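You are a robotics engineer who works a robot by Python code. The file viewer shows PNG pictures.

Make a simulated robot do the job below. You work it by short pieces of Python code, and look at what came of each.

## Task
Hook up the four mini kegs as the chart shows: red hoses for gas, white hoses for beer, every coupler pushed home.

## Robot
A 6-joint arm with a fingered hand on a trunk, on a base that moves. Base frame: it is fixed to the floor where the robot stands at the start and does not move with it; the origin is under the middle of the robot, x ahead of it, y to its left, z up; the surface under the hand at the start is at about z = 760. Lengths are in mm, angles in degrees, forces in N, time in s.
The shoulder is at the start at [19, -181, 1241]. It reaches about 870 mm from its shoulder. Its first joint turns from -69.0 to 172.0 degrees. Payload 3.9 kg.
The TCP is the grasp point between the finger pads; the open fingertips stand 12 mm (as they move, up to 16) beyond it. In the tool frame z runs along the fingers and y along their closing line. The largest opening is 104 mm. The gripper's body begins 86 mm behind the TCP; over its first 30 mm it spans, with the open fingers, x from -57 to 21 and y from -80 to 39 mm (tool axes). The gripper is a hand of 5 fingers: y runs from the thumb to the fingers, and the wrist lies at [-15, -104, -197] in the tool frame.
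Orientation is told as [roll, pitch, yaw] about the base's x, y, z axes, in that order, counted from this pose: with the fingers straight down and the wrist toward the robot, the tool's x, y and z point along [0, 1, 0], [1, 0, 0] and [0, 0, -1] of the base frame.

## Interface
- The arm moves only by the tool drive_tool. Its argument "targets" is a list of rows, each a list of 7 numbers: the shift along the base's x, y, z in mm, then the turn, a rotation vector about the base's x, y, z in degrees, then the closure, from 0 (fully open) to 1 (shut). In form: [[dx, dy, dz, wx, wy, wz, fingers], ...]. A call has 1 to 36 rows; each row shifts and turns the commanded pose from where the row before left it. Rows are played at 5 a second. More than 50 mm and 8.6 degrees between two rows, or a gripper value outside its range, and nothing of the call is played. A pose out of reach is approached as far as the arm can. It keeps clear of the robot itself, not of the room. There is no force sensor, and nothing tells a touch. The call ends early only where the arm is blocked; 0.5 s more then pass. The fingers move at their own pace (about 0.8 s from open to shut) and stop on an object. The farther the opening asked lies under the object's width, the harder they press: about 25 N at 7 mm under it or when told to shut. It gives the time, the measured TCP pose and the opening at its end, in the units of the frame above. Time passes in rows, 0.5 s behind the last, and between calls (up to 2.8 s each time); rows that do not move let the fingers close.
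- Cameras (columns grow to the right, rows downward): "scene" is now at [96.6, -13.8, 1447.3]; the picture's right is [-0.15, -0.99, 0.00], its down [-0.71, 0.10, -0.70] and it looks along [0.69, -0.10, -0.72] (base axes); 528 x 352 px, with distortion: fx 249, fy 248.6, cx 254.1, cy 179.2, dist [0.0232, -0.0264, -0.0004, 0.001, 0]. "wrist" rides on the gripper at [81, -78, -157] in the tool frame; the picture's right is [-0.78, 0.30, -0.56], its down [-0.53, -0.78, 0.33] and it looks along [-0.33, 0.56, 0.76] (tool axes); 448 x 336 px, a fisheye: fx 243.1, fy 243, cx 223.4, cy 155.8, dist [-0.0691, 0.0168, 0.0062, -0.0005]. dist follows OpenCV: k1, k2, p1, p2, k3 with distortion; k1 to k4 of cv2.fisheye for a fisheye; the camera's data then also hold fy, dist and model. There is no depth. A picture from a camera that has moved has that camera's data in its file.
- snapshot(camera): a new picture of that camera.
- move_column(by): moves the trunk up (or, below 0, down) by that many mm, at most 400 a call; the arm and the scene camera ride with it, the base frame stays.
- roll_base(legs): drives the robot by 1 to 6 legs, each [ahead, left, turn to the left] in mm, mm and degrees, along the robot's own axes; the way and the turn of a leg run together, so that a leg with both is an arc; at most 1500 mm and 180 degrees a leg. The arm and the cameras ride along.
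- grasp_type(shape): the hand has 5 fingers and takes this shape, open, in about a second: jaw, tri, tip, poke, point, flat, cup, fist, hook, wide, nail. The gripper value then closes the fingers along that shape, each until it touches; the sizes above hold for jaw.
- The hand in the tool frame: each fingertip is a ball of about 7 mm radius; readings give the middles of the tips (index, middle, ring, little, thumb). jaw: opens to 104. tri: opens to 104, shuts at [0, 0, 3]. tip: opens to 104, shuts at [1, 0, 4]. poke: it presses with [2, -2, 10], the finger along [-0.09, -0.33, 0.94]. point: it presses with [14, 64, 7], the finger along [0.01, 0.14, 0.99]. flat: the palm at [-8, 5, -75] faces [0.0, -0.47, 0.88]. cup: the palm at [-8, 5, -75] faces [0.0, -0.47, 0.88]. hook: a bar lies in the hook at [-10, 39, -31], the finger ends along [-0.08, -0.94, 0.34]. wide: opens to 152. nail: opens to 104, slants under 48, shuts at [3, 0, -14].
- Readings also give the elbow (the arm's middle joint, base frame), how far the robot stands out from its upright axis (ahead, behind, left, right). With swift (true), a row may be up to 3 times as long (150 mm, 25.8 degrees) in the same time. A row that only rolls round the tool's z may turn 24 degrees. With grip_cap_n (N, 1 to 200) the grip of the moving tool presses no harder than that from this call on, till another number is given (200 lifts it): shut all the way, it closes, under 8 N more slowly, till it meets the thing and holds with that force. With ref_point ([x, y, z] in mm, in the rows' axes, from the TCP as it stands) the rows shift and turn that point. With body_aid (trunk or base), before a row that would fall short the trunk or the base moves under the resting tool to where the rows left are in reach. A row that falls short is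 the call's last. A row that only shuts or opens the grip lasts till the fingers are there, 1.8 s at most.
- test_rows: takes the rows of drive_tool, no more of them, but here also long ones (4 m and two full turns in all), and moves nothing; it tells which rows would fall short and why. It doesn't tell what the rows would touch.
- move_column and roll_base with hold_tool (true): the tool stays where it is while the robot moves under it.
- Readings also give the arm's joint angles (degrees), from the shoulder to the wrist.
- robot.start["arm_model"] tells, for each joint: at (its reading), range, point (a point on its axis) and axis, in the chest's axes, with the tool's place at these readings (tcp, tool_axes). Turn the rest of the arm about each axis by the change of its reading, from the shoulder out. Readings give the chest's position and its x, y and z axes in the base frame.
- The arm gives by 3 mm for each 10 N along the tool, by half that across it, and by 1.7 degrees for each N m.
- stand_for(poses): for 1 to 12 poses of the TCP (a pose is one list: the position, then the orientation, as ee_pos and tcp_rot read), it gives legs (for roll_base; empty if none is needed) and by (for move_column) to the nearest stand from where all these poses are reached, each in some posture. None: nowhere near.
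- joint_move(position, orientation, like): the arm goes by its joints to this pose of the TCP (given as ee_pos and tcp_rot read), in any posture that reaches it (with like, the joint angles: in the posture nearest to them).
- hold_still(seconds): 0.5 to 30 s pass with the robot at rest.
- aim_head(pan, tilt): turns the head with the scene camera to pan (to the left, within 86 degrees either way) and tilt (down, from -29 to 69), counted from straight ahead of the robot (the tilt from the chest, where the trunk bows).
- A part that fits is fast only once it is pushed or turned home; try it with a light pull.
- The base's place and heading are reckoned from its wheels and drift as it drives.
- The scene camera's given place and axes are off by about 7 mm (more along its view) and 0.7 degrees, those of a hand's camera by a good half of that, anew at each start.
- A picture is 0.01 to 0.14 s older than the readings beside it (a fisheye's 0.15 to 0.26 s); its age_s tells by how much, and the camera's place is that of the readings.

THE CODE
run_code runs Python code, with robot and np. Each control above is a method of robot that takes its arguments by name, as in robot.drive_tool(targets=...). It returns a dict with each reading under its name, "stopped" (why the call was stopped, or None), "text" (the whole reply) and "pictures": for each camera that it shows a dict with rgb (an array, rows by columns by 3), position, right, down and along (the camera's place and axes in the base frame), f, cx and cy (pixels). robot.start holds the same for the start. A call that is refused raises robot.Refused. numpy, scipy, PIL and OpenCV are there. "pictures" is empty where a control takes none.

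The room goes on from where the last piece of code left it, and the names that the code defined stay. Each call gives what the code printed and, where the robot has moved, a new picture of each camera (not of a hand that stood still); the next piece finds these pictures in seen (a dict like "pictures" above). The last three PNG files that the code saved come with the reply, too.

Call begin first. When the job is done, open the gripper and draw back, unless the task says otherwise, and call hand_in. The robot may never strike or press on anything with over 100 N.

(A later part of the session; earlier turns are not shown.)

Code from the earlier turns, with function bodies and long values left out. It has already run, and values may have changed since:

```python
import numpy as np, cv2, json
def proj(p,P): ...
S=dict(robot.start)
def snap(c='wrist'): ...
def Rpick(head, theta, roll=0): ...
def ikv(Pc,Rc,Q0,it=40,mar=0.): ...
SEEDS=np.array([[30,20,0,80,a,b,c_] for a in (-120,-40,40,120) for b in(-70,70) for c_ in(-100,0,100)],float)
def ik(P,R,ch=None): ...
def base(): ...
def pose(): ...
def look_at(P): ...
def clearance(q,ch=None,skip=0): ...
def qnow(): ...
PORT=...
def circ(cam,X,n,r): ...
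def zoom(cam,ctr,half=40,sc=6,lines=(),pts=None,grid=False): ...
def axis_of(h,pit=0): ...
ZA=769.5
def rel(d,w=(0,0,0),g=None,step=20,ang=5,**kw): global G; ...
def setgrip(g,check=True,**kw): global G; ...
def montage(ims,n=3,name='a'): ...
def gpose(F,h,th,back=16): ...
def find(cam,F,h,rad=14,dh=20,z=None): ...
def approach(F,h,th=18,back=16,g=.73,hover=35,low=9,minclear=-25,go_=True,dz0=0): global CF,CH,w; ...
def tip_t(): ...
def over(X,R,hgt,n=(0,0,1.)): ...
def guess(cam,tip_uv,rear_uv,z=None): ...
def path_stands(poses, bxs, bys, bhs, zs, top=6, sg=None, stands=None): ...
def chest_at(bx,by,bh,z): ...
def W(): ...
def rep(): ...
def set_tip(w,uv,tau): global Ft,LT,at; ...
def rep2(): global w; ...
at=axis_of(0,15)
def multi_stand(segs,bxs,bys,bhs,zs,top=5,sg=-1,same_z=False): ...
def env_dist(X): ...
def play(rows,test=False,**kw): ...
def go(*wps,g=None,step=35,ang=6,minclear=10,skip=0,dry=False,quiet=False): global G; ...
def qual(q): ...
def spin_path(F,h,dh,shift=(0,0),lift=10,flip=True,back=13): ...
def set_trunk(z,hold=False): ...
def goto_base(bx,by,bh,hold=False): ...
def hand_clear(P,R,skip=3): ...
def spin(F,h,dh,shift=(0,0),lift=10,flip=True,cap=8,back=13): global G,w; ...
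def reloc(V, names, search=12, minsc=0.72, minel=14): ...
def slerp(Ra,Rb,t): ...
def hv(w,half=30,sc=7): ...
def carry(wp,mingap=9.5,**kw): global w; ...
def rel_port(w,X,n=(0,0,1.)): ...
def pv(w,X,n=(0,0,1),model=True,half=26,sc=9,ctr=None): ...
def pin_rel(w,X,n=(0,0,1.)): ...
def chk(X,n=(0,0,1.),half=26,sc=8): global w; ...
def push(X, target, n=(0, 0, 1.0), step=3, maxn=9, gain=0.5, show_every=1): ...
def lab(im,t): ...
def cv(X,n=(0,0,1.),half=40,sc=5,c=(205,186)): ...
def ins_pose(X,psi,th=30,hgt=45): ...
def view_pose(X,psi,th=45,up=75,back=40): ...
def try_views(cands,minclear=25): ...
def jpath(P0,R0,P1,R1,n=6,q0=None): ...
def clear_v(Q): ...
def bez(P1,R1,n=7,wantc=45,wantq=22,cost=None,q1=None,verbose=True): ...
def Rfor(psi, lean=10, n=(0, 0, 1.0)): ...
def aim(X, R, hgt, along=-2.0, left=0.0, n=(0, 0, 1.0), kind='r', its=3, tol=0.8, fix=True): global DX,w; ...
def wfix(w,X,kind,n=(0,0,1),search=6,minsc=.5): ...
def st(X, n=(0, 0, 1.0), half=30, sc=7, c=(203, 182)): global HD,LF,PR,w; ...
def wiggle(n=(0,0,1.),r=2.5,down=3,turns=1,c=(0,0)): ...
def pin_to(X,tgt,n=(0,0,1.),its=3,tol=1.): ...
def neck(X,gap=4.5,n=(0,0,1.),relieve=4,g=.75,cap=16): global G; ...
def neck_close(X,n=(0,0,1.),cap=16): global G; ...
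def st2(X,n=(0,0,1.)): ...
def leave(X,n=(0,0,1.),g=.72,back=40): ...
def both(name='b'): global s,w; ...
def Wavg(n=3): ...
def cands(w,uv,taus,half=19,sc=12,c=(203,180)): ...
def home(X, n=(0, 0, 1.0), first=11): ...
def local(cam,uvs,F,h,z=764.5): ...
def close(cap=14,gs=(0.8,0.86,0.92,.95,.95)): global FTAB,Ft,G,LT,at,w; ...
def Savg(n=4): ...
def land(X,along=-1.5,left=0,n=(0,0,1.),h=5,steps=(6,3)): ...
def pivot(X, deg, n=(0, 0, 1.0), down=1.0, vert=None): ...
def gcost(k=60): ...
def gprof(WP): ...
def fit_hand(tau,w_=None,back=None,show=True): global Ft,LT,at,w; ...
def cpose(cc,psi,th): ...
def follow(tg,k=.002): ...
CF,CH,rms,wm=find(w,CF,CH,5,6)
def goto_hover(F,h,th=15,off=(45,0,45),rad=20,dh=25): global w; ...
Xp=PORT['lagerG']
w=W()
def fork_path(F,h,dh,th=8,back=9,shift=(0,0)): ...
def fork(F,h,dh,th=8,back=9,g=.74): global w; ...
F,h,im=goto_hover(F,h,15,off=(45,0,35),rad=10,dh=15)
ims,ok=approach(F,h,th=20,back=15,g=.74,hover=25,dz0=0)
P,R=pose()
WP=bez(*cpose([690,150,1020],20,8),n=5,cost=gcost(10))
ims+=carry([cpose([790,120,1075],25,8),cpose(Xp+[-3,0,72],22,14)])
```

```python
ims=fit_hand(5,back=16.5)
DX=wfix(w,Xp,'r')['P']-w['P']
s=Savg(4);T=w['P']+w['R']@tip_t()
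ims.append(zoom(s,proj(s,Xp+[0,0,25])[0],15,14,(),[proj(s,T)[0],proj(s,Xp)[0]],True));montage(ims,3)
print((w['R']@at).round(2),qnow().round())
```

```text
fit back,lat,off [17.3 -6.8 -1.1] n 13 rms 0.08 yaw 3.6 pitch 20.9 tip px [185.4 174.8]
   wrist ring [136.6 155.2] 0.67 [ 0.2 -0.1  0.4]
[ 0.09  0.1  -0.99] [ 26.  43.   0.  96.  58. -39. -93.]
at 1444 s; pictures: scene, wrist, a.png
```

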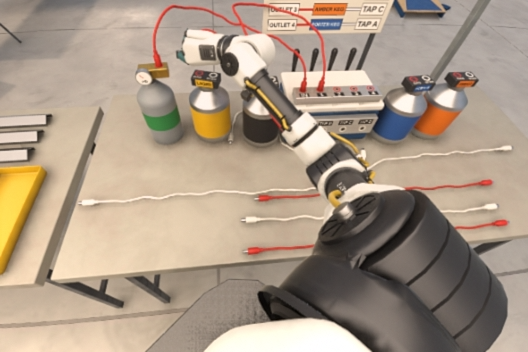

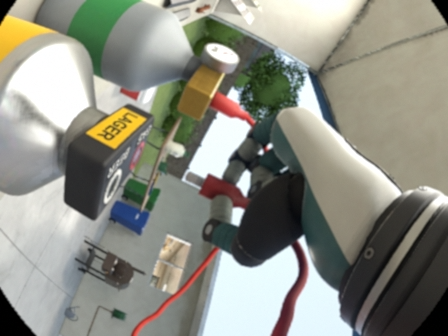

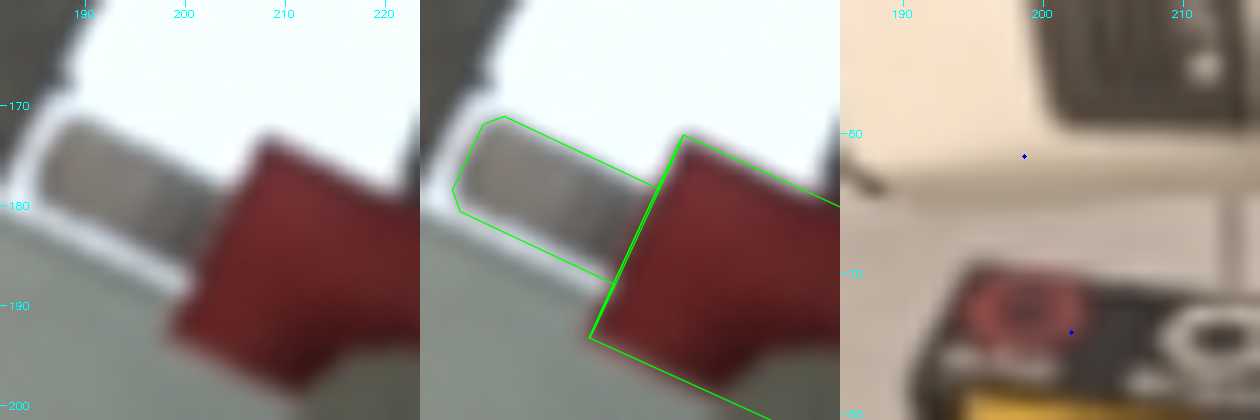

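```python
R=Rfor(22,-5)
go((over(Xp-DX,R,20),R),step=8,ang=2,skip=3,minclear=0)
im=fit_hand(5)
ims=land(Xp,along=.3,h=4,steps=(6,2.5))
montage(im[1:]+ims,3)
```

```text
go 3 {'ok': True, 'margin': 50, 'clear': (39, 'lager', 3), 'dq': 2, 'q': [27, 42, 0, 93, 58, -43, -97]}
fit back,lat,off [16.9 -8.4 -1.4] n 13 rms 0.06 yaw 2.0 pitch 21.6 tip px [185.2 176.5]
   tip err fwd 0.1 left 1.2 up -13.6
   tip err fwd -0.1 left 0.1 up 0.4
   tip err fwd -0.2 left 0.3 up -3.7
   tip err fwd -0.5 left -0.9 up 1.0
   tip err fwd 0.3 left -0.9 up -1.0
pinch fwd,left,up [-3.9  1.  31.3] | model tip [-0.2 -0.8 -0.1] gap 10.9 idx [2.8, 13.5, -12.9] th [2.3, -10.4, -16.4]
pinch fwd,left,up [-4.   1.  29.1] | model tip [-0.2 -0.9 -2.3] gap 11.3 idx [2.8, 13.5, -12.9] th [2.3, -10.4, -16.4]
at 1453 s; pictures: scene, wrist, a.png
```

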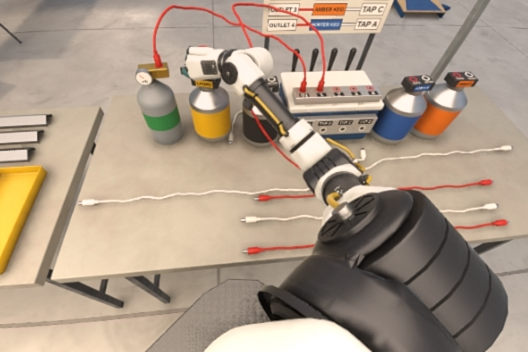

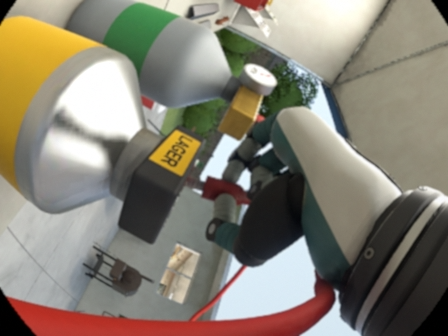

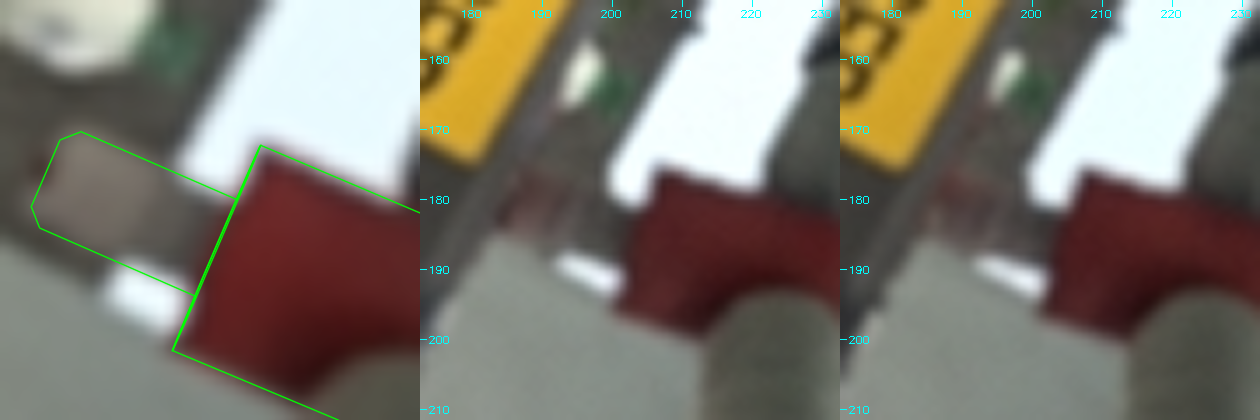

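```python
w=st(Xp) is None or w
w0=w;ims=[zoom(w0,(198,181),21,10,[circ(w0,Xp,(0,0,1),11.5)],[proj(w0,w0['P']+w0['R']@tip_t())[0]],True)]
rel([0,0,22],step=6)
ims+=fit_hand(-5);print(S['fingertips'],S['finger_gap'])
montage(ims,3)
```

```text
pinch fwd,left,up [-4.   1.  29.1] | model tip [-0.2 -0.9 -2.3] gap 11.3 idx [2.8, 13.5, -12.9] th [2.3, -10.4, -16.4]
fit back,lat,off [ 15.8 -15.5  -0.3] n 12 rms 0.15 yaw -0.3 pitch 33.7 tip px [186.8 180.9]
[[2.8, 13.5, -12.9], [-7.3, -3.4, -58.6], [-25.3, -3.7, -64.7], [-36.9, -5.0, -70.2], [2.3, -10.4, -16.4]] 11.2
at 1455 s; pictures: scene, wrist, a.png
```

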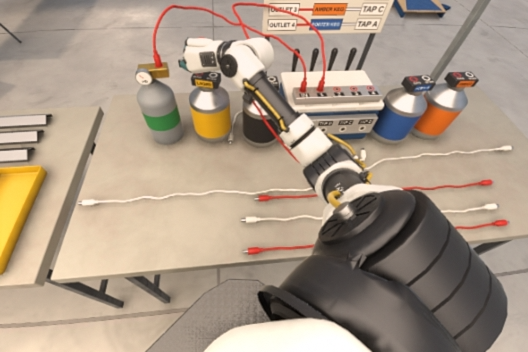

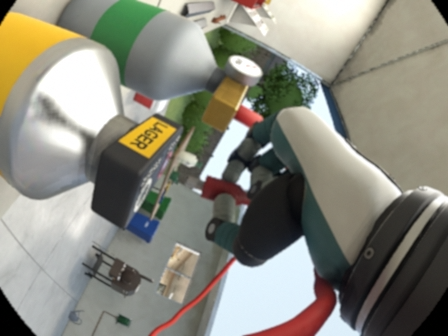

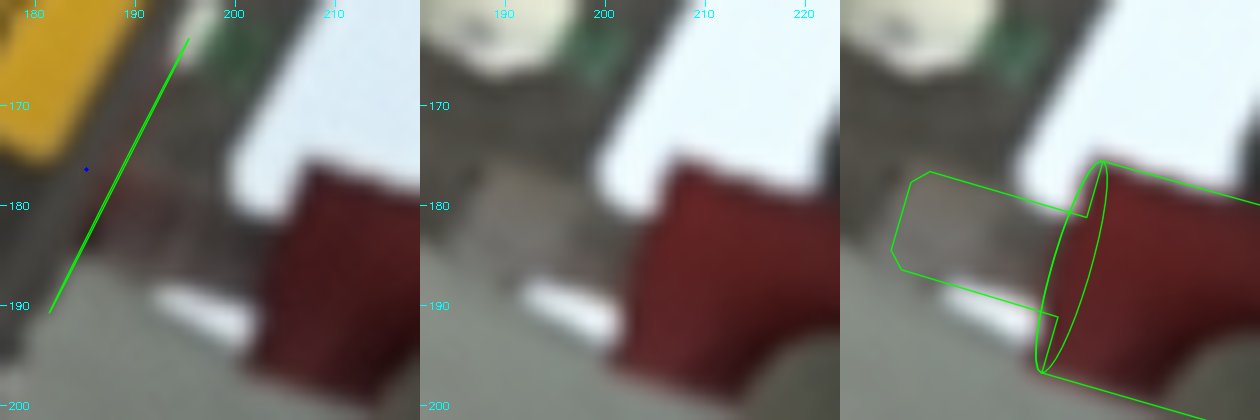

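```python
fit_hand(-2,w)
R=Rfor(22,-3)
go((over(Xp-DX,R,20),R),step=8,ang=2,skip=3,minclear=0)
im=fit_hand(-2)
aim(Xp,R,12,along=0,its=1)
im=fit_hand(-2);print(S['finger_gap'])
montage(im+[cv2.resize(pv(w,Xp-DX,sc=8),(420,420))],3)
```

```text
fit back,lat,off [ 16.  -15.6  -0.3] n 12 rms 0.12 yaw -1.9 pitch 31.0 tip px [186.1 180.7]
go 7 {'ok': True, 'margin': 51, 'clear': (37, 'lager', 3), 'dq': 2, 'q': [33, 41, 0, 89, 59, -53, -88]}
fit back,lat,off [ 16.1 -14.6  -0.6] n 12 rms 0.18 yaw -0.8 pitch 30.6 tip px [186.  180.3]
   wrist ring [161.8 173.3] 0.8 [-0.2  0.2 -0.1]
   tip err fwd 0.7 left -0.5 up -7.8
   wrist ring [170.7 175.6] 0.76 [0.2 0.1 1. ]
   tip err fwd 0.7 left -0.0 up -0.6
fit back,lat,off [16.5 -9.8 -1.5] n 12 rms 0.13 yaw 4.1 pitch 28.5 tip px [186. 178.]
11.2
at 1460 s; pictures: scene, wrist, a.png
```

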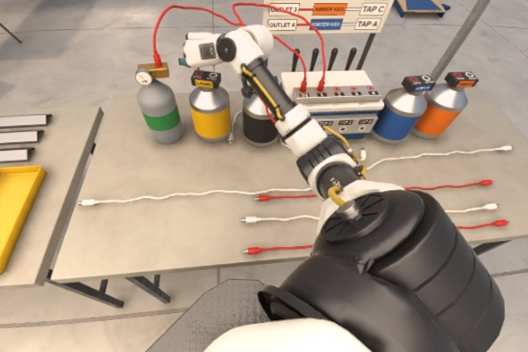

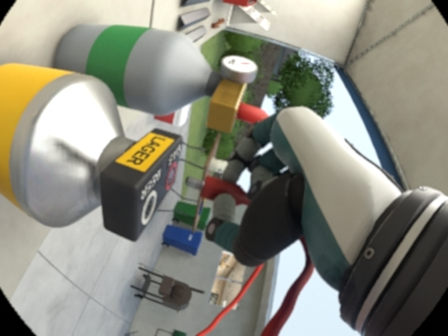

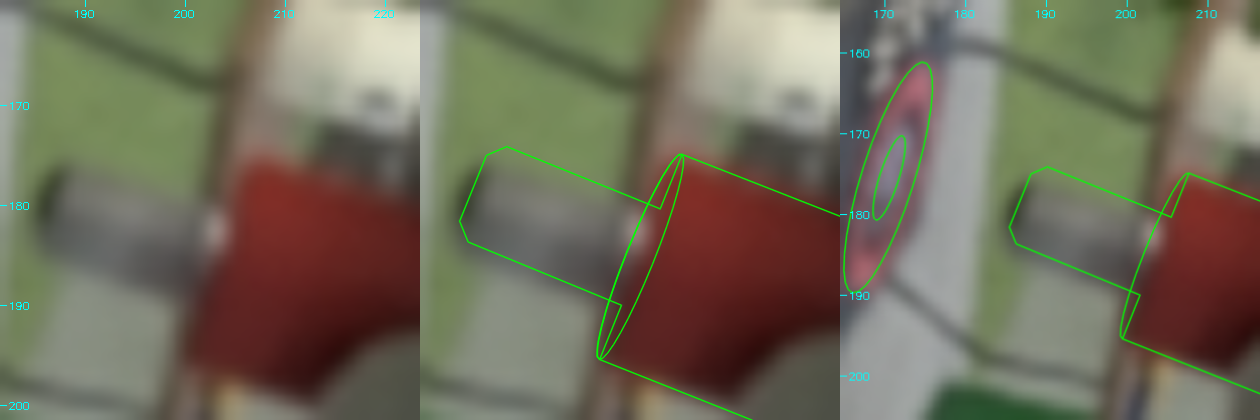

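```python
set_tip(w,(185.8,180.7),-11.5)
ims=land(Xp,along=0,h=4,steps=(6,3,2))
montage(ims,3)
```

```text
L 30.8 yaw -2.6 pitch 31.2
   tip err fwd 0.6 left 0.4 up -4.6
   tip err fwd 0.1 left -0.5 up -0.3
   tip err fwd 0.1 left -0.5 up -4.3
   tip err fwd -1.0 left -0.5 up -0.5
   tip err fwd 0.1 left 0.2 up 0.1
pinch fwd,left,up [-1.2 -1.3 28.9] | model tip [ 0.5 -1.6 -1.8] gap 11.2 idx [2.8, 13.5, -12.9] th [2.3, -10.4, -16.4]
pinch fwd,left,up [-1.9 -0.9 26.8] | model tip [-0.1 -1.2 -3.9] gap 10.6 idx [2.8, 13.5, -12.9] th [2.3, -10.4, -16.4]
pinch fwd,left,up [-2.9 -0.5 24.9] | model tip [-1.1 -0.8 -5.8] gap 10.6 idx [2.8, 13.5, -12.9] th [2.3, -10.4, -16.4]
at 1469 s; pictures: scene, wrist, a.png
```

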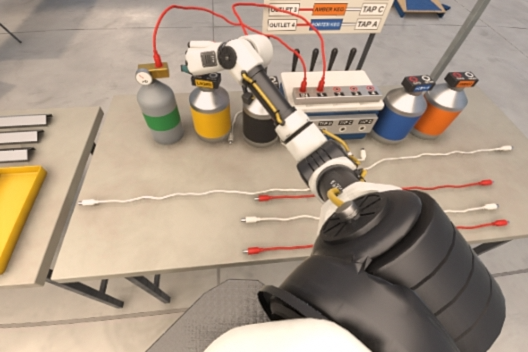

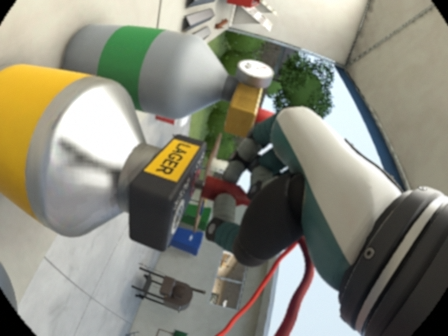

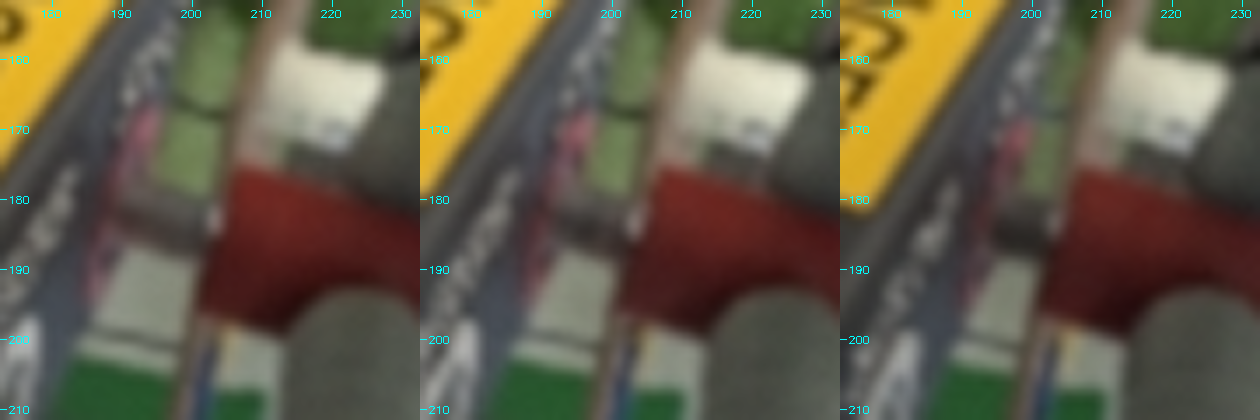

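```python
ims=[]
rel(HD*1.5+[0,0,-3],step=3);ims.append(st2(Xp))
rel([0,0,-3],step=3);ims.append(st2(Xp))
assert PR[2]<23
def neck(X,gap=4.7,n=(0,0,1.),relieve=3,g=.75,fwd=1.5):
    n=np.array(n,float);rel(n*relieve,step=5);setgrip(g)
    return [pin_to(X,(fwd,0,gap+32.5),n,tol=1.3)]
ims+=neck(Xp)
montage(ims,3)
```

```text
pinch fwd,left,up [-1.9 -0.4 24. ] | model tip [-0.1 -0.7 -6.7] gap 10.6 idx [2.8, 13.5, -12.9] th [2.3, -10.4, -16.4]
pinch fwd,left,up [-2.1 -0.1 22.1] | model tip [-0.3 -0.4 -8.6] gap 10.7 idx [3.6, 13.5, -12.6] th [1.3, -10.7, -16.8]
pinch fwd,left,up [-2.3 -0.3 21.9] | model tip [-0.5 -0.8 -8.8] gap 27.4 idx [2.4, 21.0, -13.8] th [2.0, -21.0, -15.2]
pinch fwd,left,up [ 3.  -0.6 35.7] | model tip [ 4.7 -1.1  4.9] gap 27.3 idx [2.4, 21.0, -13.8] th [2.0, -21.0, -15.2]
pinch fwd,left,up [ 1.6  1.1 36.6] | model tip [3.3 0.7 5.8] gap 27.3 idx [2.4, 21.0, -13.8] th [2.0, -21.0, -15.2]
at 1476 s; pictures: scene, wrist, a.png
```

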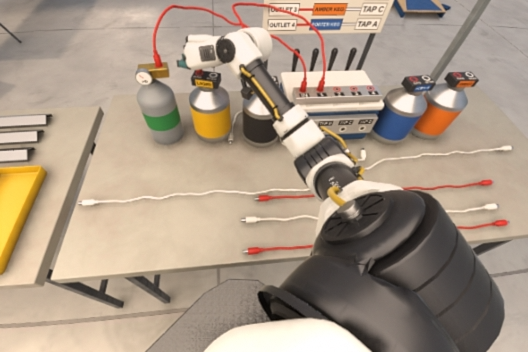

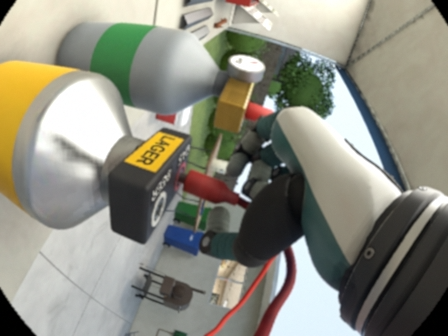

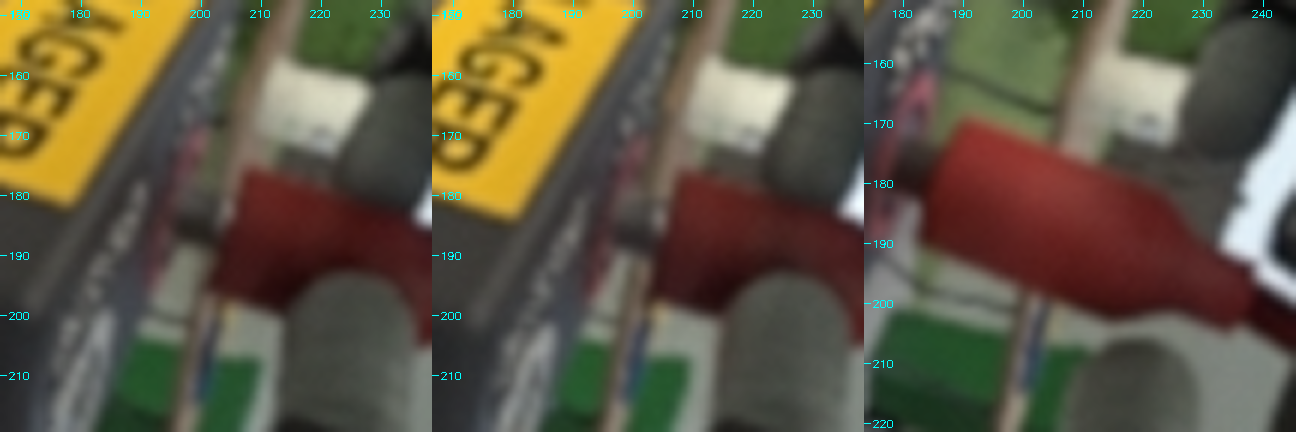

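```python
rel(-LF*1+[0,0,1])
ims=[neck_close(Xp,cap=13)];assert 7.<S['finger_gap']<11.5
ims+=home(Xp)
montage(ims,4)
```

```text
pinch fwd,left,up [ 0.8 -0.7 38.9] | model tip [ 2.5 -1.2  8.1] gap 11.4 idx [3.4, 11.5, -14.7] th [1.8, -13.1, -15.7]
pinch fwd,left,up [ 1.2 -0.3 31.9] | model tip [ 2.9 -0.7  1.2] gap 11.4 idx [3.4, 11.5, -14.7] th [1.7, -11.5, -16.1]
pinch fwd,left,up [ 1.3  0.  31.2] | model tip [ 3.1 -0.4  0.5] gap 11.3 idx [2.4, 11.7, -13.8] th [1.7, -11.5, -16.1]
at 1484 s; pictures: scene, wrist, a.png
```

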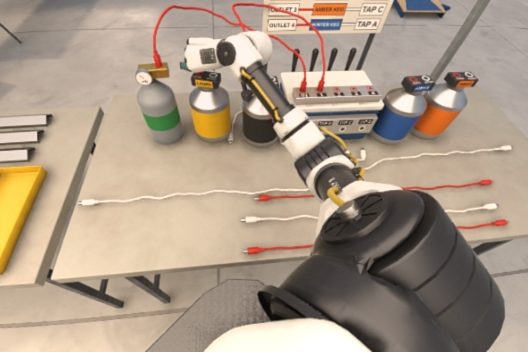

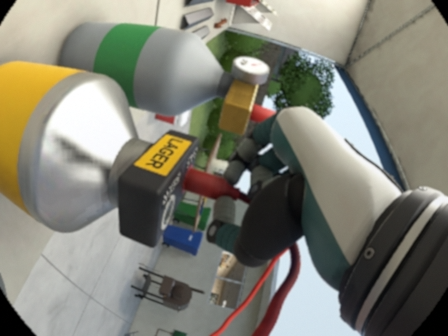

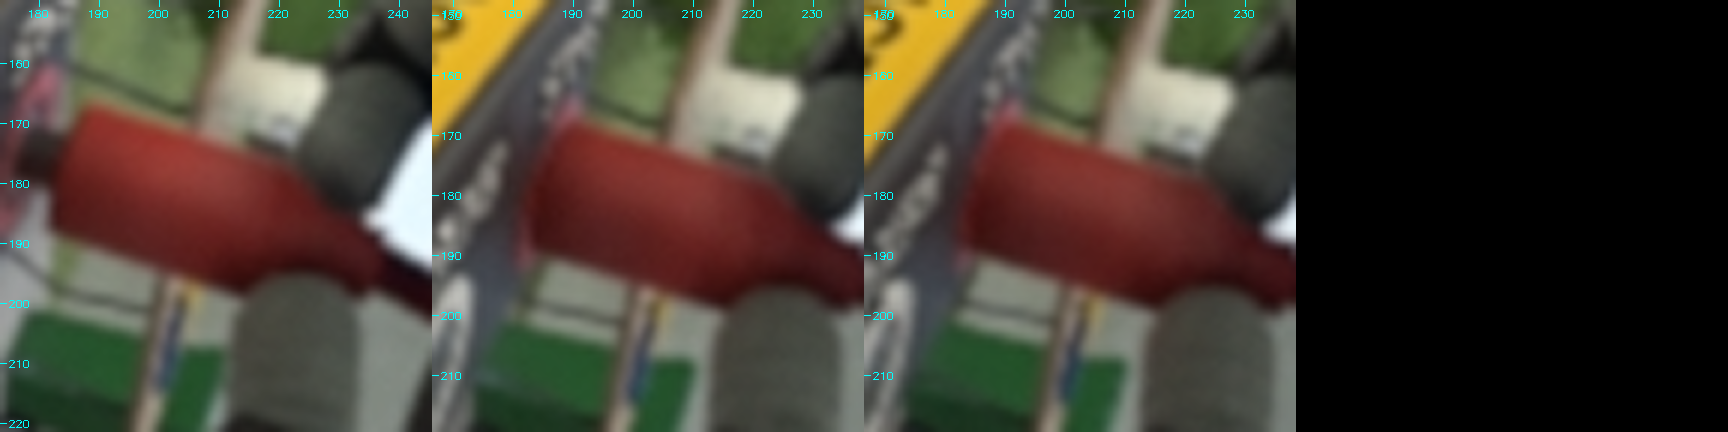

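```python
ims=[leave(Xp)]
rel(-pose()[1][:,2]*80+[-30,30,-10],step=16)
look_at([680,-250,800]);s=Savg(2)
montage(ims,1)
```

```text
at 1492 s; pictures: scene, wrist, a.png
```

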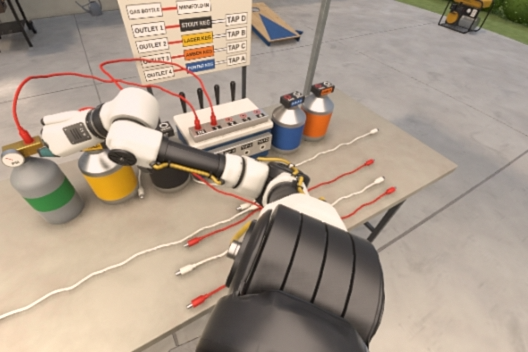

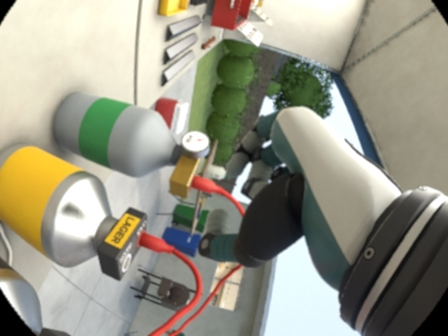

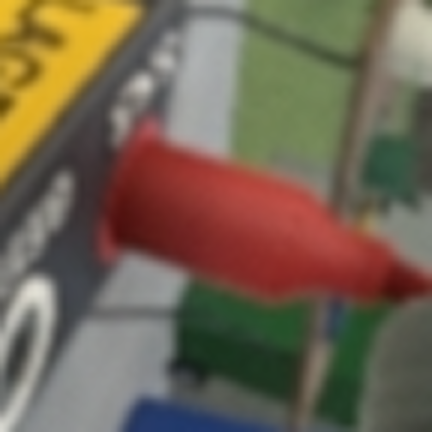

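```python
set_trunk(1330,hold=True)
go(cpose([640,120,1080],15,30),step=30,ang=6)
goto_base(110,-280,55);look_at([650,-330,780])
s=Savg(3);montage([zoom(s,(264,185),80,6,(),None,True)],1)
```

```text
trunk 1327.0 None []
go 4 {'ok': True, 'margin': 17, 'clear': (126, 'lager', 2), 'dq': 7, 'q': [4, 18, 0, 127, 18, -62, -66]}
base [108.1, -277.5, 54.7] None []
at 1501 s; pictures: scene, wrist, a.png
```

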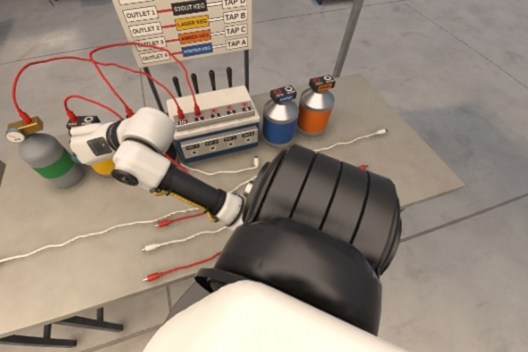

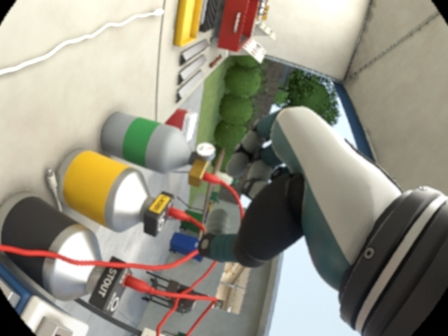

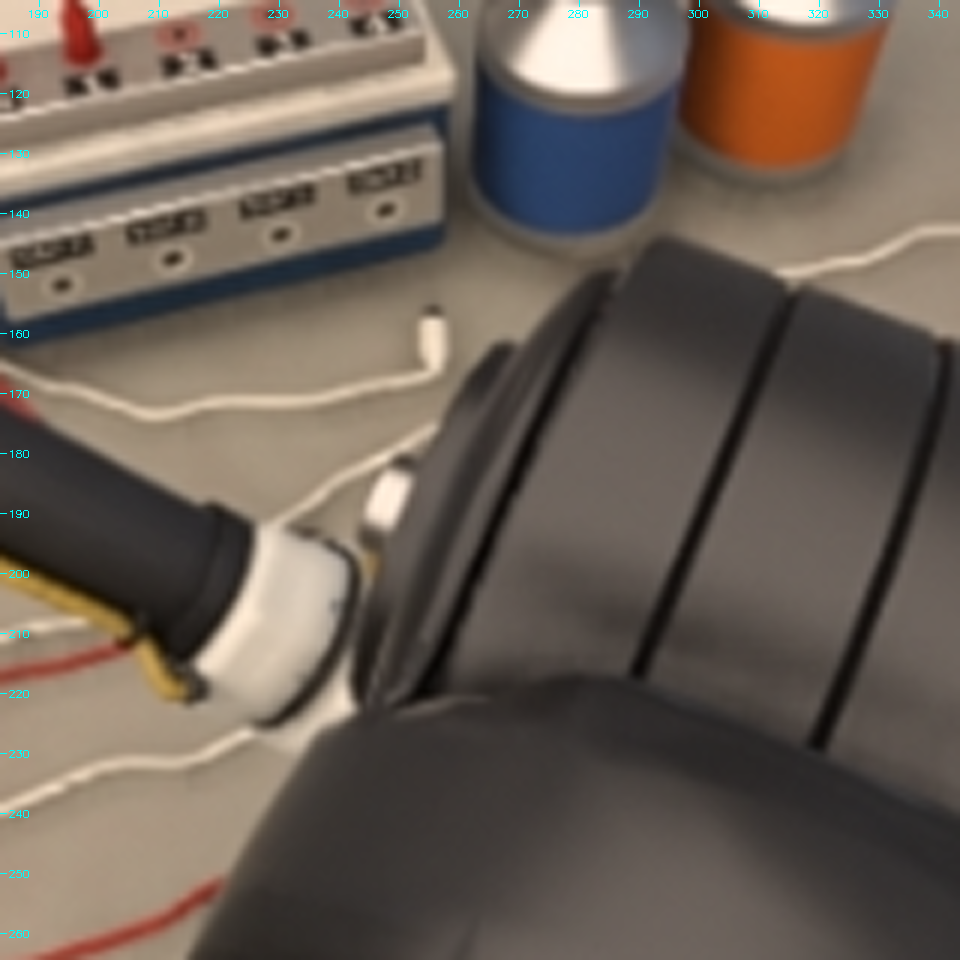

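```python
R=Rpick(-110,20,10);P=np.array([610,-330,880.])
print([(q.round().astype(int).tolist(),qual(q).round(),clearance(q)) for q in ik(P,R) if q[5]<0])
WP=bez(P,R,n=5,wantc=70);go(*WP,step=35,ang=7)
w=W();montage([zoom(w,(170,190),110,4,(),None,True)],1)
```

```text
[([-1, 49, 0, 95, 75, -113, -87], array([7.]), (107, 'box', 11))]
bez clear 101.0 qual 7.0
   [ 649.  -69. 1012.] x [-0.51 -0.44 -0.74] z [ 0.71  0.27 -0.64] [0, 29, 0, 124, 31, -68, -68] 154.0 [25.]
   [ 651. -110.  955.] x [-0.53 -0.58 -0.62] z [ 0.62  0.24 -0.75] [-5, 39, 0, 120, 44, -65, -71] 128.0 [29.]
   [ 652. -163.  904.] x [-0.56 -0.69 -0.46] z [ 0.51  0.15 -0.85] [-9, 47, 0, 114, 56, -66, -75] 112.0 [35.]
   [ 644. -235.  866.] x [-0.58 -0.8  -0.17] z [ 0.33 -0.04 -0.94] [-8, 50, 0, 106, 67, -78, -81] 105.0 [34.]
   [ 610. -330.  880.] x [-0.38 -0.86  0.34] z [ 0.04 -0.38 -0.93] [-1, 49, 0, 95, 75, -113, -87] 107.0 [7.]
go 17 {'ok': True, 'margin': 2, 'clear': (105, 'table', 3), 'dq': 7, 'q': [-1, 49, 0, 95, 75, -113, -87]}
at 1506 s; pictures: scene, wrist, a.png
```

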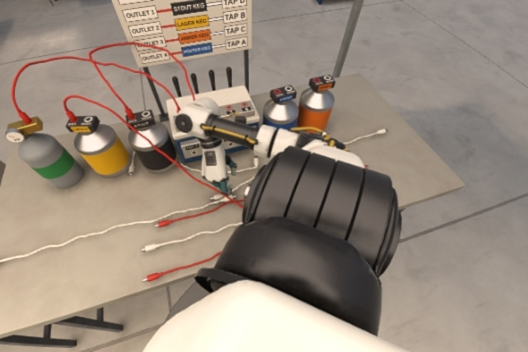

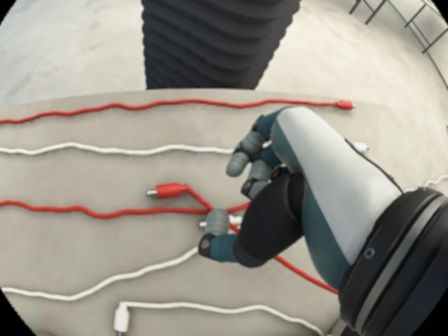

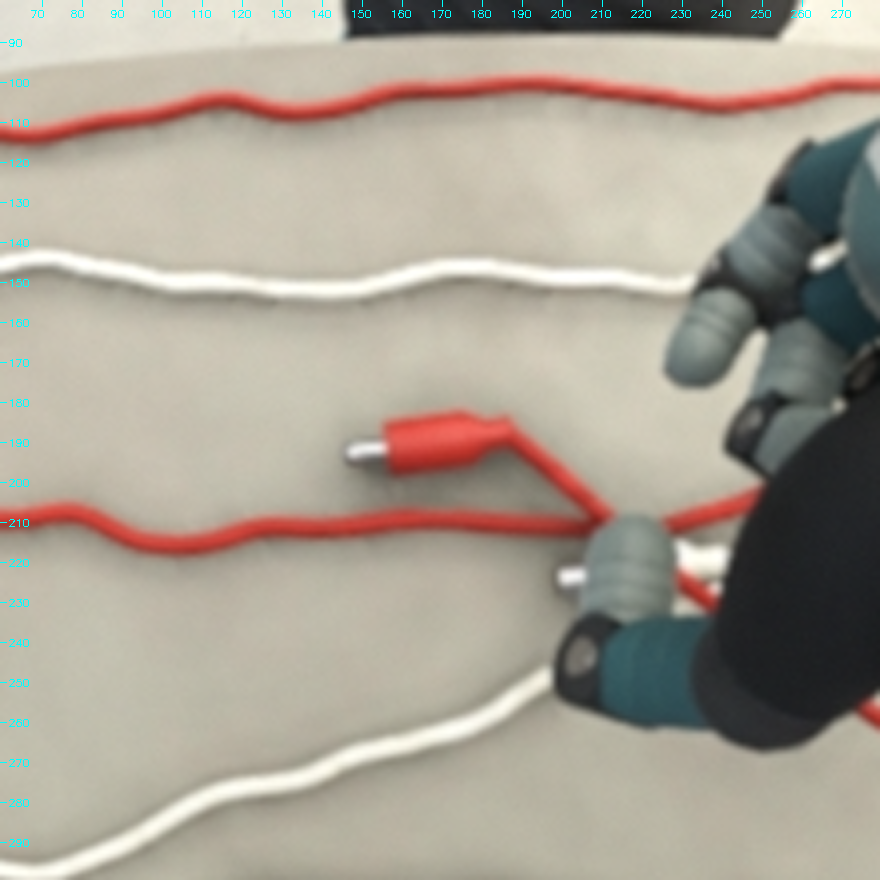

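```python
F,h=guess(w,(146.5,192.3),(186,187));F,h,rms,wm=find(w,F,h,8,10);print(F,h,rms,wm)
Pg,Rg=gpose(F,h,15)
print([(q.round().astype(int).tolist(),qual(q).round(),clearance(q,skip=6)) for q in ik(Pg,Rg) if q[5]<0])
segs=[[(Pg+[0,0,50],Rg),(Pg,Rg)],[ins_pose(PORT['o2'],20,32,70),ins_pose(PORT['o2'],20,20,50),ins_pose(PORT['o2'],20,20,15)]]
r=multi_stand(segs,[60,110,160],[-350,-280,-210,-140],[30,40,50,60,70],[1220,1280,1340],top=8)
```

```text
[ 586.918496   -387.03187004  769.5       ] -78.0975280129279 0.2605808201706676 1.0
[]
at 1506 s; pictures: none, as the robot has not moved
```

```python
J=F-axis_of(h)*38
def scan_head(J,stn,th=15,hs=range(-180,180,15)):
    o=[];ch=chest_at(*stn)
    for hh in hs:
        Pg,Rg=gpose(J+axis_of(hh)*38,hh,th)
        import io,contextlib
        with contextlib.redirect_stdout(io.StringIO()):
            r=path_stands([(Pg+[0,0,45],Rg),(Pg,Rg)],0,0,0,0,sg=-1,top=0,stands=[stn])
        r=[x for x in r if x[2][5]<0]
        if r and r[0][0]>=8: o.append((hh,r[0][0]))
    return o
for stn in [(108,-277,55,1340),(108,-277,55,1220),(160,-500,43,1340),(160,-500,43,1220),(160,-280,60,1340),(110,-280,72,1340),(160,-200,55,1340),(60,-200,70,1340)]: print(stn,scan_head(J,stn))
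```

```text
(108, -277, 55, 1340) [(-180, 19), (-165, 23), (-150, 27), (-135, 31), (-120, 24), (-105, 14), (0, 14), (15, 23), (30, 33), (45, 43), (60, 38), (75, 33), (90, 28), (105, 24), (120, 17), (135, 11), (150, 10), (165, 18)]
(108, -277, 55, 1220) [(-90, 11), (30, 12), (45, 19), (60, 16)]
(160, -500, 43, 1340) [(-180, 30), (-165, 31), (-150, 22), (-135, 14), (-120, 9), (150, 8), (165, 21)]
(160, -500, 43, 1220) [(-180, 25), (-165, 17), (-150, 8), (150, 9), (165, 26)]
(160, -280, 60, 1340) [(-180, 11), (-165, 14), (-150, 18), (-135, 23), (-120, 28), (-105, 26), (-90, 16), (0, 11), (15, 21), (30, 31), (45, 35), (60, 29), (75, 24), (90, 19), (105, 15), (120, 11)]
(110, -280, 72, 1340) [(-150, 9), (-135, 11), (-120, 14), (-105, 18), (-90, 22), (-75, 25), (-60, 19), (-45, 15), (-30, 12), (15, 12), (30, 22), (45, 23), (60, 17), (75, 12)]
(160, -200, 55, 1340) [(-165, 10), (-150, 14), (-135, 19), (-120, 24), (-105, 27), (-90, 18), (-75, 11), (-15, 8), (0, 17), (15, 27), (30, 31), (45, 26), (60, 20), (75, 15), (90, 10)]
(60, -200, 70, 1340) [(-150, 15), (-135, 16), (-120, 17), (-105, 19), (-90, 20), (-75, 22), (-60, 24), (-45, 19), (-30, 10), (30, 10), (45, 10)]
at 1506 s; pictures: none, as the robot has not moved
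```

```python
go((np.array([600,-350,835.]),Rpick(-108,8,8)),step=25)
goto_base(base()[0],base()[1],71,hold=True);set_trunk(1340,hold=True)
F,h,im=goto_hover(F,h,15,off=(45,0,35),rad=20,dh=15)
print(local(w,[(100,215),(130,222),(160,232)],F,h))
ims,ok=approach(F,h,th=18,back=16,g=.78,hover=25,dz0=0);print(ok)
if ok: ims.append(close(15))
montage(ims,4)
```

```text
go 3 {'ok': True, 'margin': 9, 'clear': (78, 'table', 0), 'dq': 7, 'q': [-15, 56, 0, 98, 82, -92, -99]}
base [107.7, -277.7, 63.6] None ['cut short: leg 1']
trunk 1338.0 None []
bez clear 37.0 qual 9.0
  hover fit [ 585.7 -386.3  769.5] -78.0 0.27 1.0
[[ 31.4  50.7]
 [  5.4  43.6]
 [-21.1  40.1]]
go 2 {'ok': True, 'margin': 5, 'clear': (24, 'table', 2), 'dq': 2, 'q': [-14, 42, 0, 85, 60, -109, -126]}
  fit [ 585.8 -385.5  769.5] -76.9 0.28 0.69 [ 581.9 -372.   778.9]
  fit [ 585.9 -385.9  769.5] -77.3 0.18 0.65 [ 582.1 -371.7  762.4]
  down [ 586.  -385.8  769.5] -76.8 0.3 rest [-1.6 -0.8 -3. ] [-0.   0.6  0.5]
False
at 1520 s; pictures: scene, wrist, a.png
```

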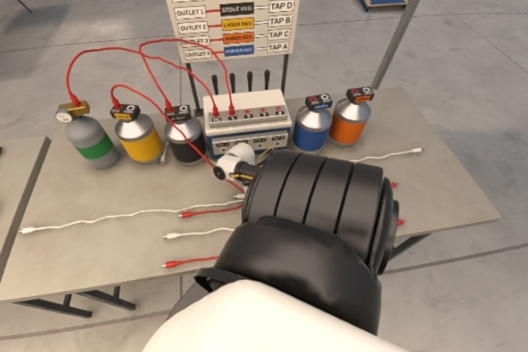

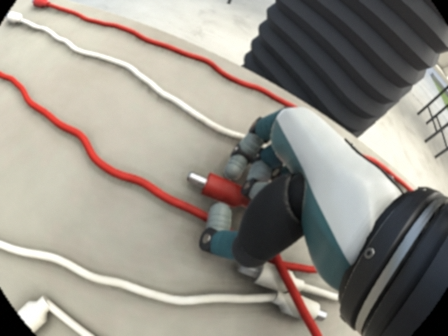

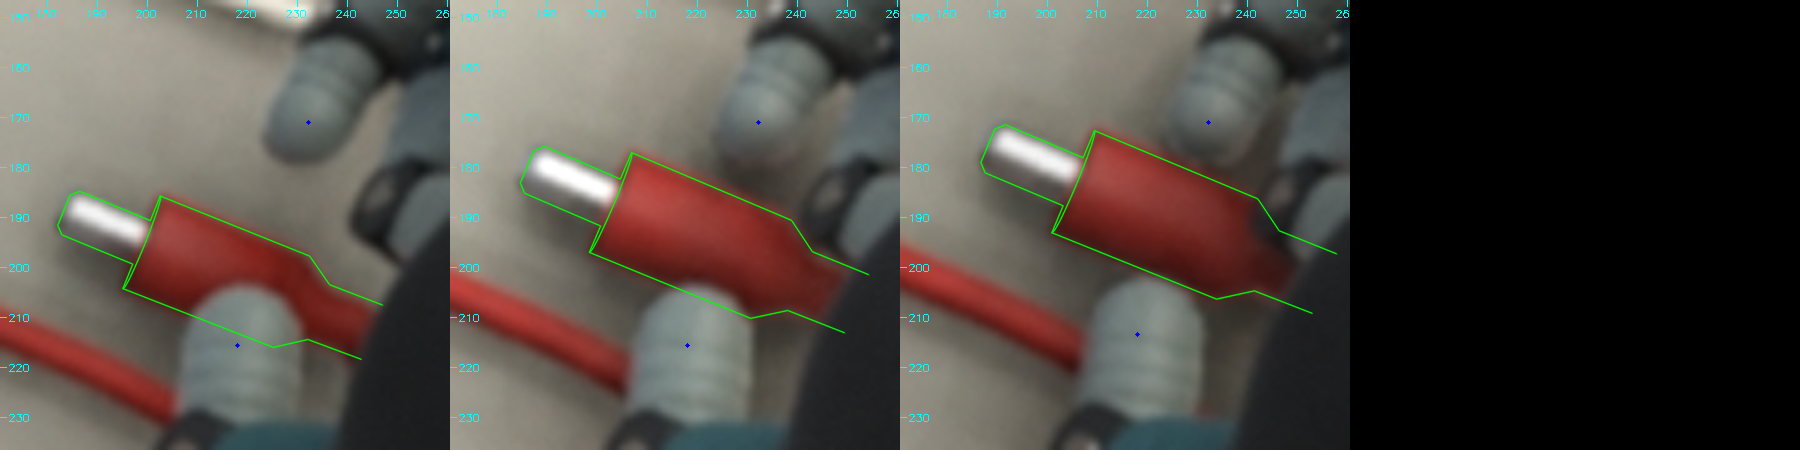

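```python
def settle(cap=15,th=18,back=16):
    global w
    setgrip(.82,check=False,grip_cap_n=6);rel([0,0,-1.5]);w=W();print('  rest',(gpose(CF,CH,th,back)[0]-w['P']).round(1))
    return close(cap)
ims=[settle()];assert S['finger_gap']>10
rel([0,0,22],step=10)
for cc,psi,th in (([700,-220,1000],30,30),([680,-200,1100],40,25),([680,-200,1250],50,15),([700,-250,1250],45,20)):
    print(cc,[(q.round().astype(int).tolist(),qual(q).round()[0]) for q in ik(*cpose(cc,psi,th)) if q[5]<0])
montage(ims,1)
```

```text
rest [-1.5 -1.  -2.3]
  closed [18.3 -0.8 -9.8] [ 0.947 -0.087  0.308] 0.23 L 30.5 [[3.3, 12.7, -14.5], [2.3, -13.5, -16.3]] 13.0
[700, -220, 1000] []
[680, -200, 1100] []
[680, -200, 1250] []
[700, -250, 1250] []
at 1525 s; pictures: scene, wrist, a.png
```

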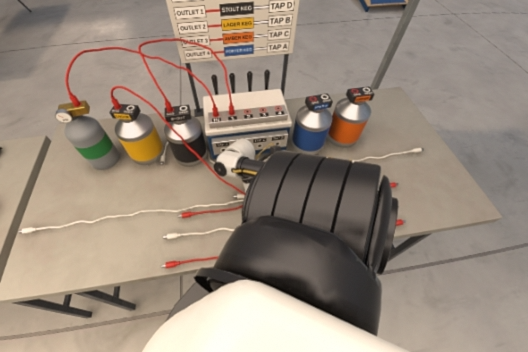

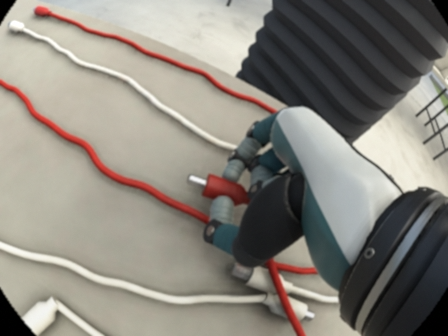

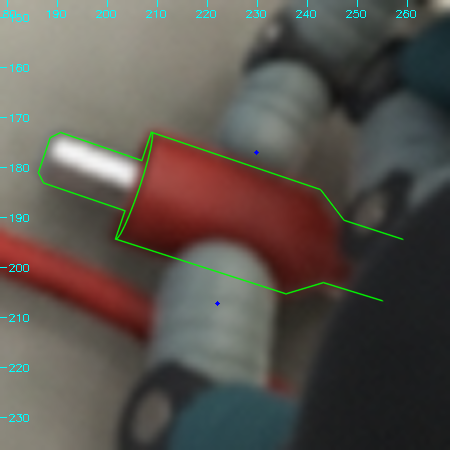

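```python
def best_q(P,R,stn):
    c,C=chest_at(*stn);sd=SEEDS[SEEDS[:,5]<0];n=len(sd)
    Q,e=ikv(np.tile(C.T@(P-c),(n,1)),np.tile(C.T@R,(n,1,1)),sd.copy());ok=(e<1)&(Q[:,5]<0)
    if not ok.any(): return -99,None
    ql=qual(Q[ok]);return ql.max(),Q[ok][ql.argmax()]
def transit(stns,cands,top=6):
    o=[]
    for cd in cands:
        P,R=cpose(*cd);v=[]
        for stn in stns:
            v.append(best_q(P,R,stn)[0])
            if v[-1]<0: break
        o.append((round(min(v)),cd))
    o.sort(key=lambda x:-x[0])
    for x in o[:top]: print(x)
    return o
b0=tuple(base())
stns=[b0+(1338,),(b0[0],b0[1],53,1338),(b0[0],b0[1],44,1338),(130,-380,44,1338),(155,-480,44,1338)]
o=transit(stns,[([x,y,z],psi,th) for x in (660,720) for y in (-100,-200) for z in (900,1000,1150) for psi in (-10,15,40) for th in (20,40,60)],8)
```

```text
(23, ([720, -100, 900], 40, 40))
(21, ([660, -100, 900], 40, 60))
(21, ([720, -100, 900], 15, 60))
(21, ([720, -200, 900], -10, 60))
(18, ([660, -100, 900], 40, 40))
(17, ([720, -100, 900], 15, 40))
(15, ([660, -100, 900], 15, 60))
(15, ([720, -100, 900], -10, 60))
at 1525 s; pictures: none, as the robot has not moved
```

```python
stns=[b0+(1338,),(130,-380,63.6,1338),(155,-490,63.6,1338),(155,-490,54,1338),(155,-490,45,1338)]
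o=transit(stns,[([x,y,z],psi,th) for x in (640,700) for y in (-150,-220,-290) for z in (880,960,1060) for psi in (-20,0,20,45) for th in (25,45,65)],12)
```

```text
(25, ([700, -150, 880], 20, 65))
(23, ([640, -150, 880], 45, 65))
(23, ([700, -150, 880], 45, 65))
(21, ([700, -150, 880], 45, 45))
(20, ([700, -150, 880], 0, 65))
(19, ([640, -150, 880], 20, 65))
(17, ([700, -220, 880], -20, 65))
(15, ([700, -150, 880], -20, 25))
(15, ([700, -150, 880], -20, 65))
(15, ([700, -150, 880], 0, 45))
(15, ([700, -150, 880], 20, 45))
(14, ([700, -150, 960], -20, 65))
at 1525 s; pictures: none, as the robot has not moved
```

```python
ins=[ins_pose(PORT['o2'],20,32,70),ins_pose(PORT['o2'],20,20,50),ins_pose(PORT['o2'],20,20,15)]
r=path_stands(ins,[0,40,80],[-450,-400,-350],[44,50,56],[1280,1338],sg=-1,top=8)
stns=[b0+(1338,),(70,-340,63.6,1338),(40,-400,63.6,1338),(40,-400,56,1338),(40,-400,48,1338)]
o=transit(stns,[([x,y,z],psi,th) for x in (620,680) for y in (-220,-290,-350) for z in (830,900) for psi in (0,30,60,90) for th in (45,65,85)],8)
```

```text
(40, (40, -400, 44, 1280), [40, 39, 0, 65, 69, -54, -110], [33, 38, 0, 61, 85, -40, -133])
(37, (40, -350, 44, 1280), [35, 46, 0, 67, 78, -53, -112], [28, 44, 0, 63, 95, -40, -137])
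(37, (40, -450, 44, 1280), [45, 32, 0, 60, 62, -54, -110], [39, 31, 0, 57, 77, -39, -132])
(37, (80, -450, 44, 1280), [35, 33, 0, 76, 58, -53, -99], [28, 32, 0, 73, 69, -37, -119])
(35, (80, -400, 44, 1280), [29, 41, 0, 80, 67, -51, -99], [22, 39, 0, 77, 78, -35, -120])
(34, (80, -400, 44, 1338), [28, 37, 0, 72, 70, -47, -109], [24, 35, 0, 64, 89, -34, -138])
(34, (80, -450, 44, 1338), [34, 30, 0, 67, 62, -48, -109], [30, 29, 0, 60, 81, -34, -137])
(34, (40, -450, 50, 1280), [36, 42, 0, 68, 68, -50, -104], [29, 40, 0, 64, 82, -34, -126])
(25, ([680, -220, 830], 0, 85))
(24, ([620, -220, 830], 0, 85))
(24, ([620, -220, 830], 30, 85))
(24, ([680, -220, 900], 0, 45))
(23, ([620, -220, 830], 0, 65))
(23, ([620, -220, 830], 60, 65))
(22, ([620, -220, 900], 0, 45))
(22, ([680, -220, 830], 30, 65))
at 1525 s; pictures: none, as the robot has not moved
```

```python
WP=bez(*cpose([675,-230,905],2,45),n=4)
ims=carry(WP);s=snap('scene')
goto_base(45,-420,base()[2],hold=True);goto_base(base()[0],base()[1],46,hold=True);look_at([750,-200,950])
print(S['finger_gap'],qnow().round())
montage(ims,4)
```

```text
bez clear 41.0 qual 9.0
   [ 678. -301.  835.] x [-0.39 -0.92  0.01] z [ 0.61 -0.27 -0.75] [-26, 54, 0, 106, 44, -75, -79] 59.0 [31.]
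   [ 700. -231.  867.] x [-0.7  -0.47 -0.53] z [ 0.69 -0.25 -0.68] [-30, 50, 0, 110, 15, -54, -32] 86.0 [35.]
   [ 721. -231.  895.] x [-0.66  0.02 -0.75] z [ 0.73 -0.22 -0.65] [-37, 50, 0, 106, -21, -41, 20] 67.0 [34.]
   [ 688. -229.  897.] x [-0.71 -0.02 -0.71] z [ 0.71  0.02 -0.71] [-61, 78, 0, 102, -57, -33, 85] 104.0 [9.]
[ 678. -301.  836.] 12.7 [[3.3, 12.7, -14.5], [2.3, -13.5, -16.3]]
[ 700. -232.  866.] 12.7 [[3.3, 12.7, -14.5], [2.3, -13.5, -16.3]]
[ 721. -229.  893.] 12.7 [[3.3, 12.7, -14.5], [2.3, -13.5, -16.3]]
[ 688. -229.  896.] 12.7 [[3.3, 12.7, -14.5], [2.3, -13.5, -16.3]]
base [44.7, -422.9, 63.5] None []
base [45.6, -421.4, 45.4] None []
11.6 [ 14.  11.   0.  86.  14. -45. -64.]
at 1549 s; pictures: scene, wrist, a.png
```

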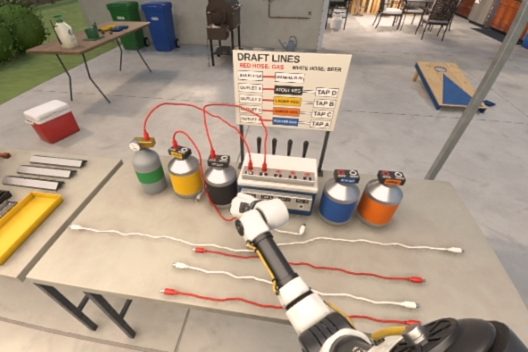

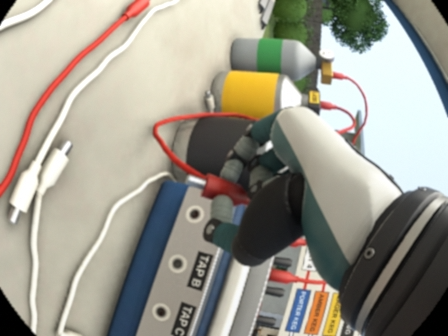

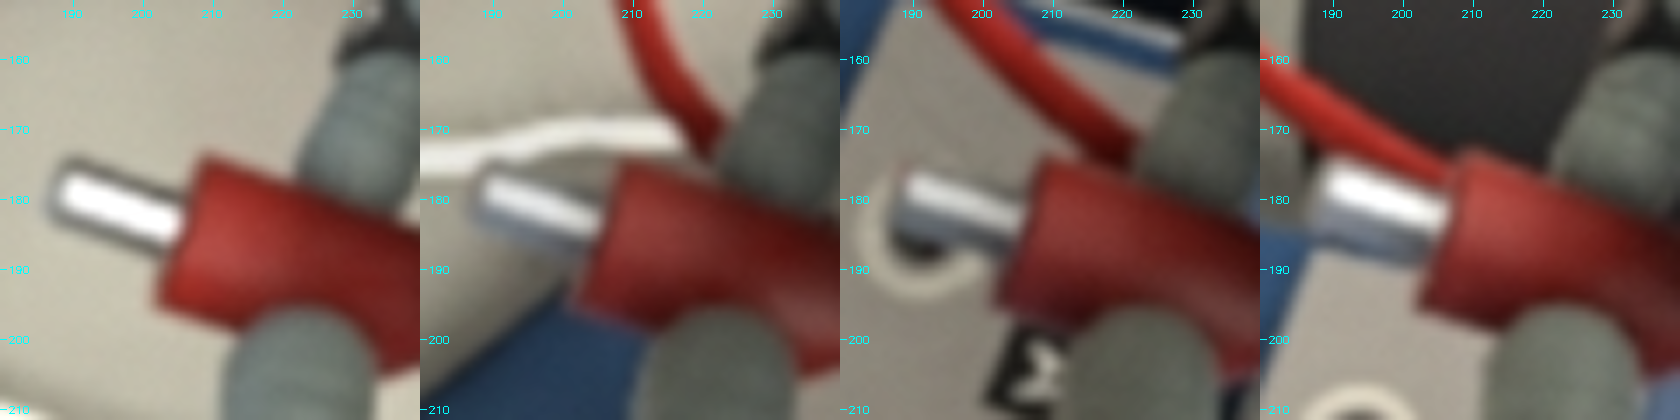

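```python
stn=tuple(base())+(1338,)
for Jx in ([582,-360,ZA],[560,-330,ZA],[500,-260,ZA]):
    print(Jx,scan_head(np.array(Jx,float),stn,15,range(-165,-90,10)))
s=Savg(2);montage([zoom(s,(250,265),60,7,(),[proj(s,np.array(p))[0] for p in ([582,-360,ZA],[560,-395,ZA],[500,-260,ZA])],True)],1)
```

```text
[582, -360, 769.5] [(-165, 33), (-155, 23)]
[560, -330, 769.5] [(-165, 33), (-155, 27), (-145, 20)]
[500, -260, 769.5] [(-165, 33), (-155, 27), (-145, 21), (-135, 17), (-125, 12)]
at 1549 s; pictures: a.png
```

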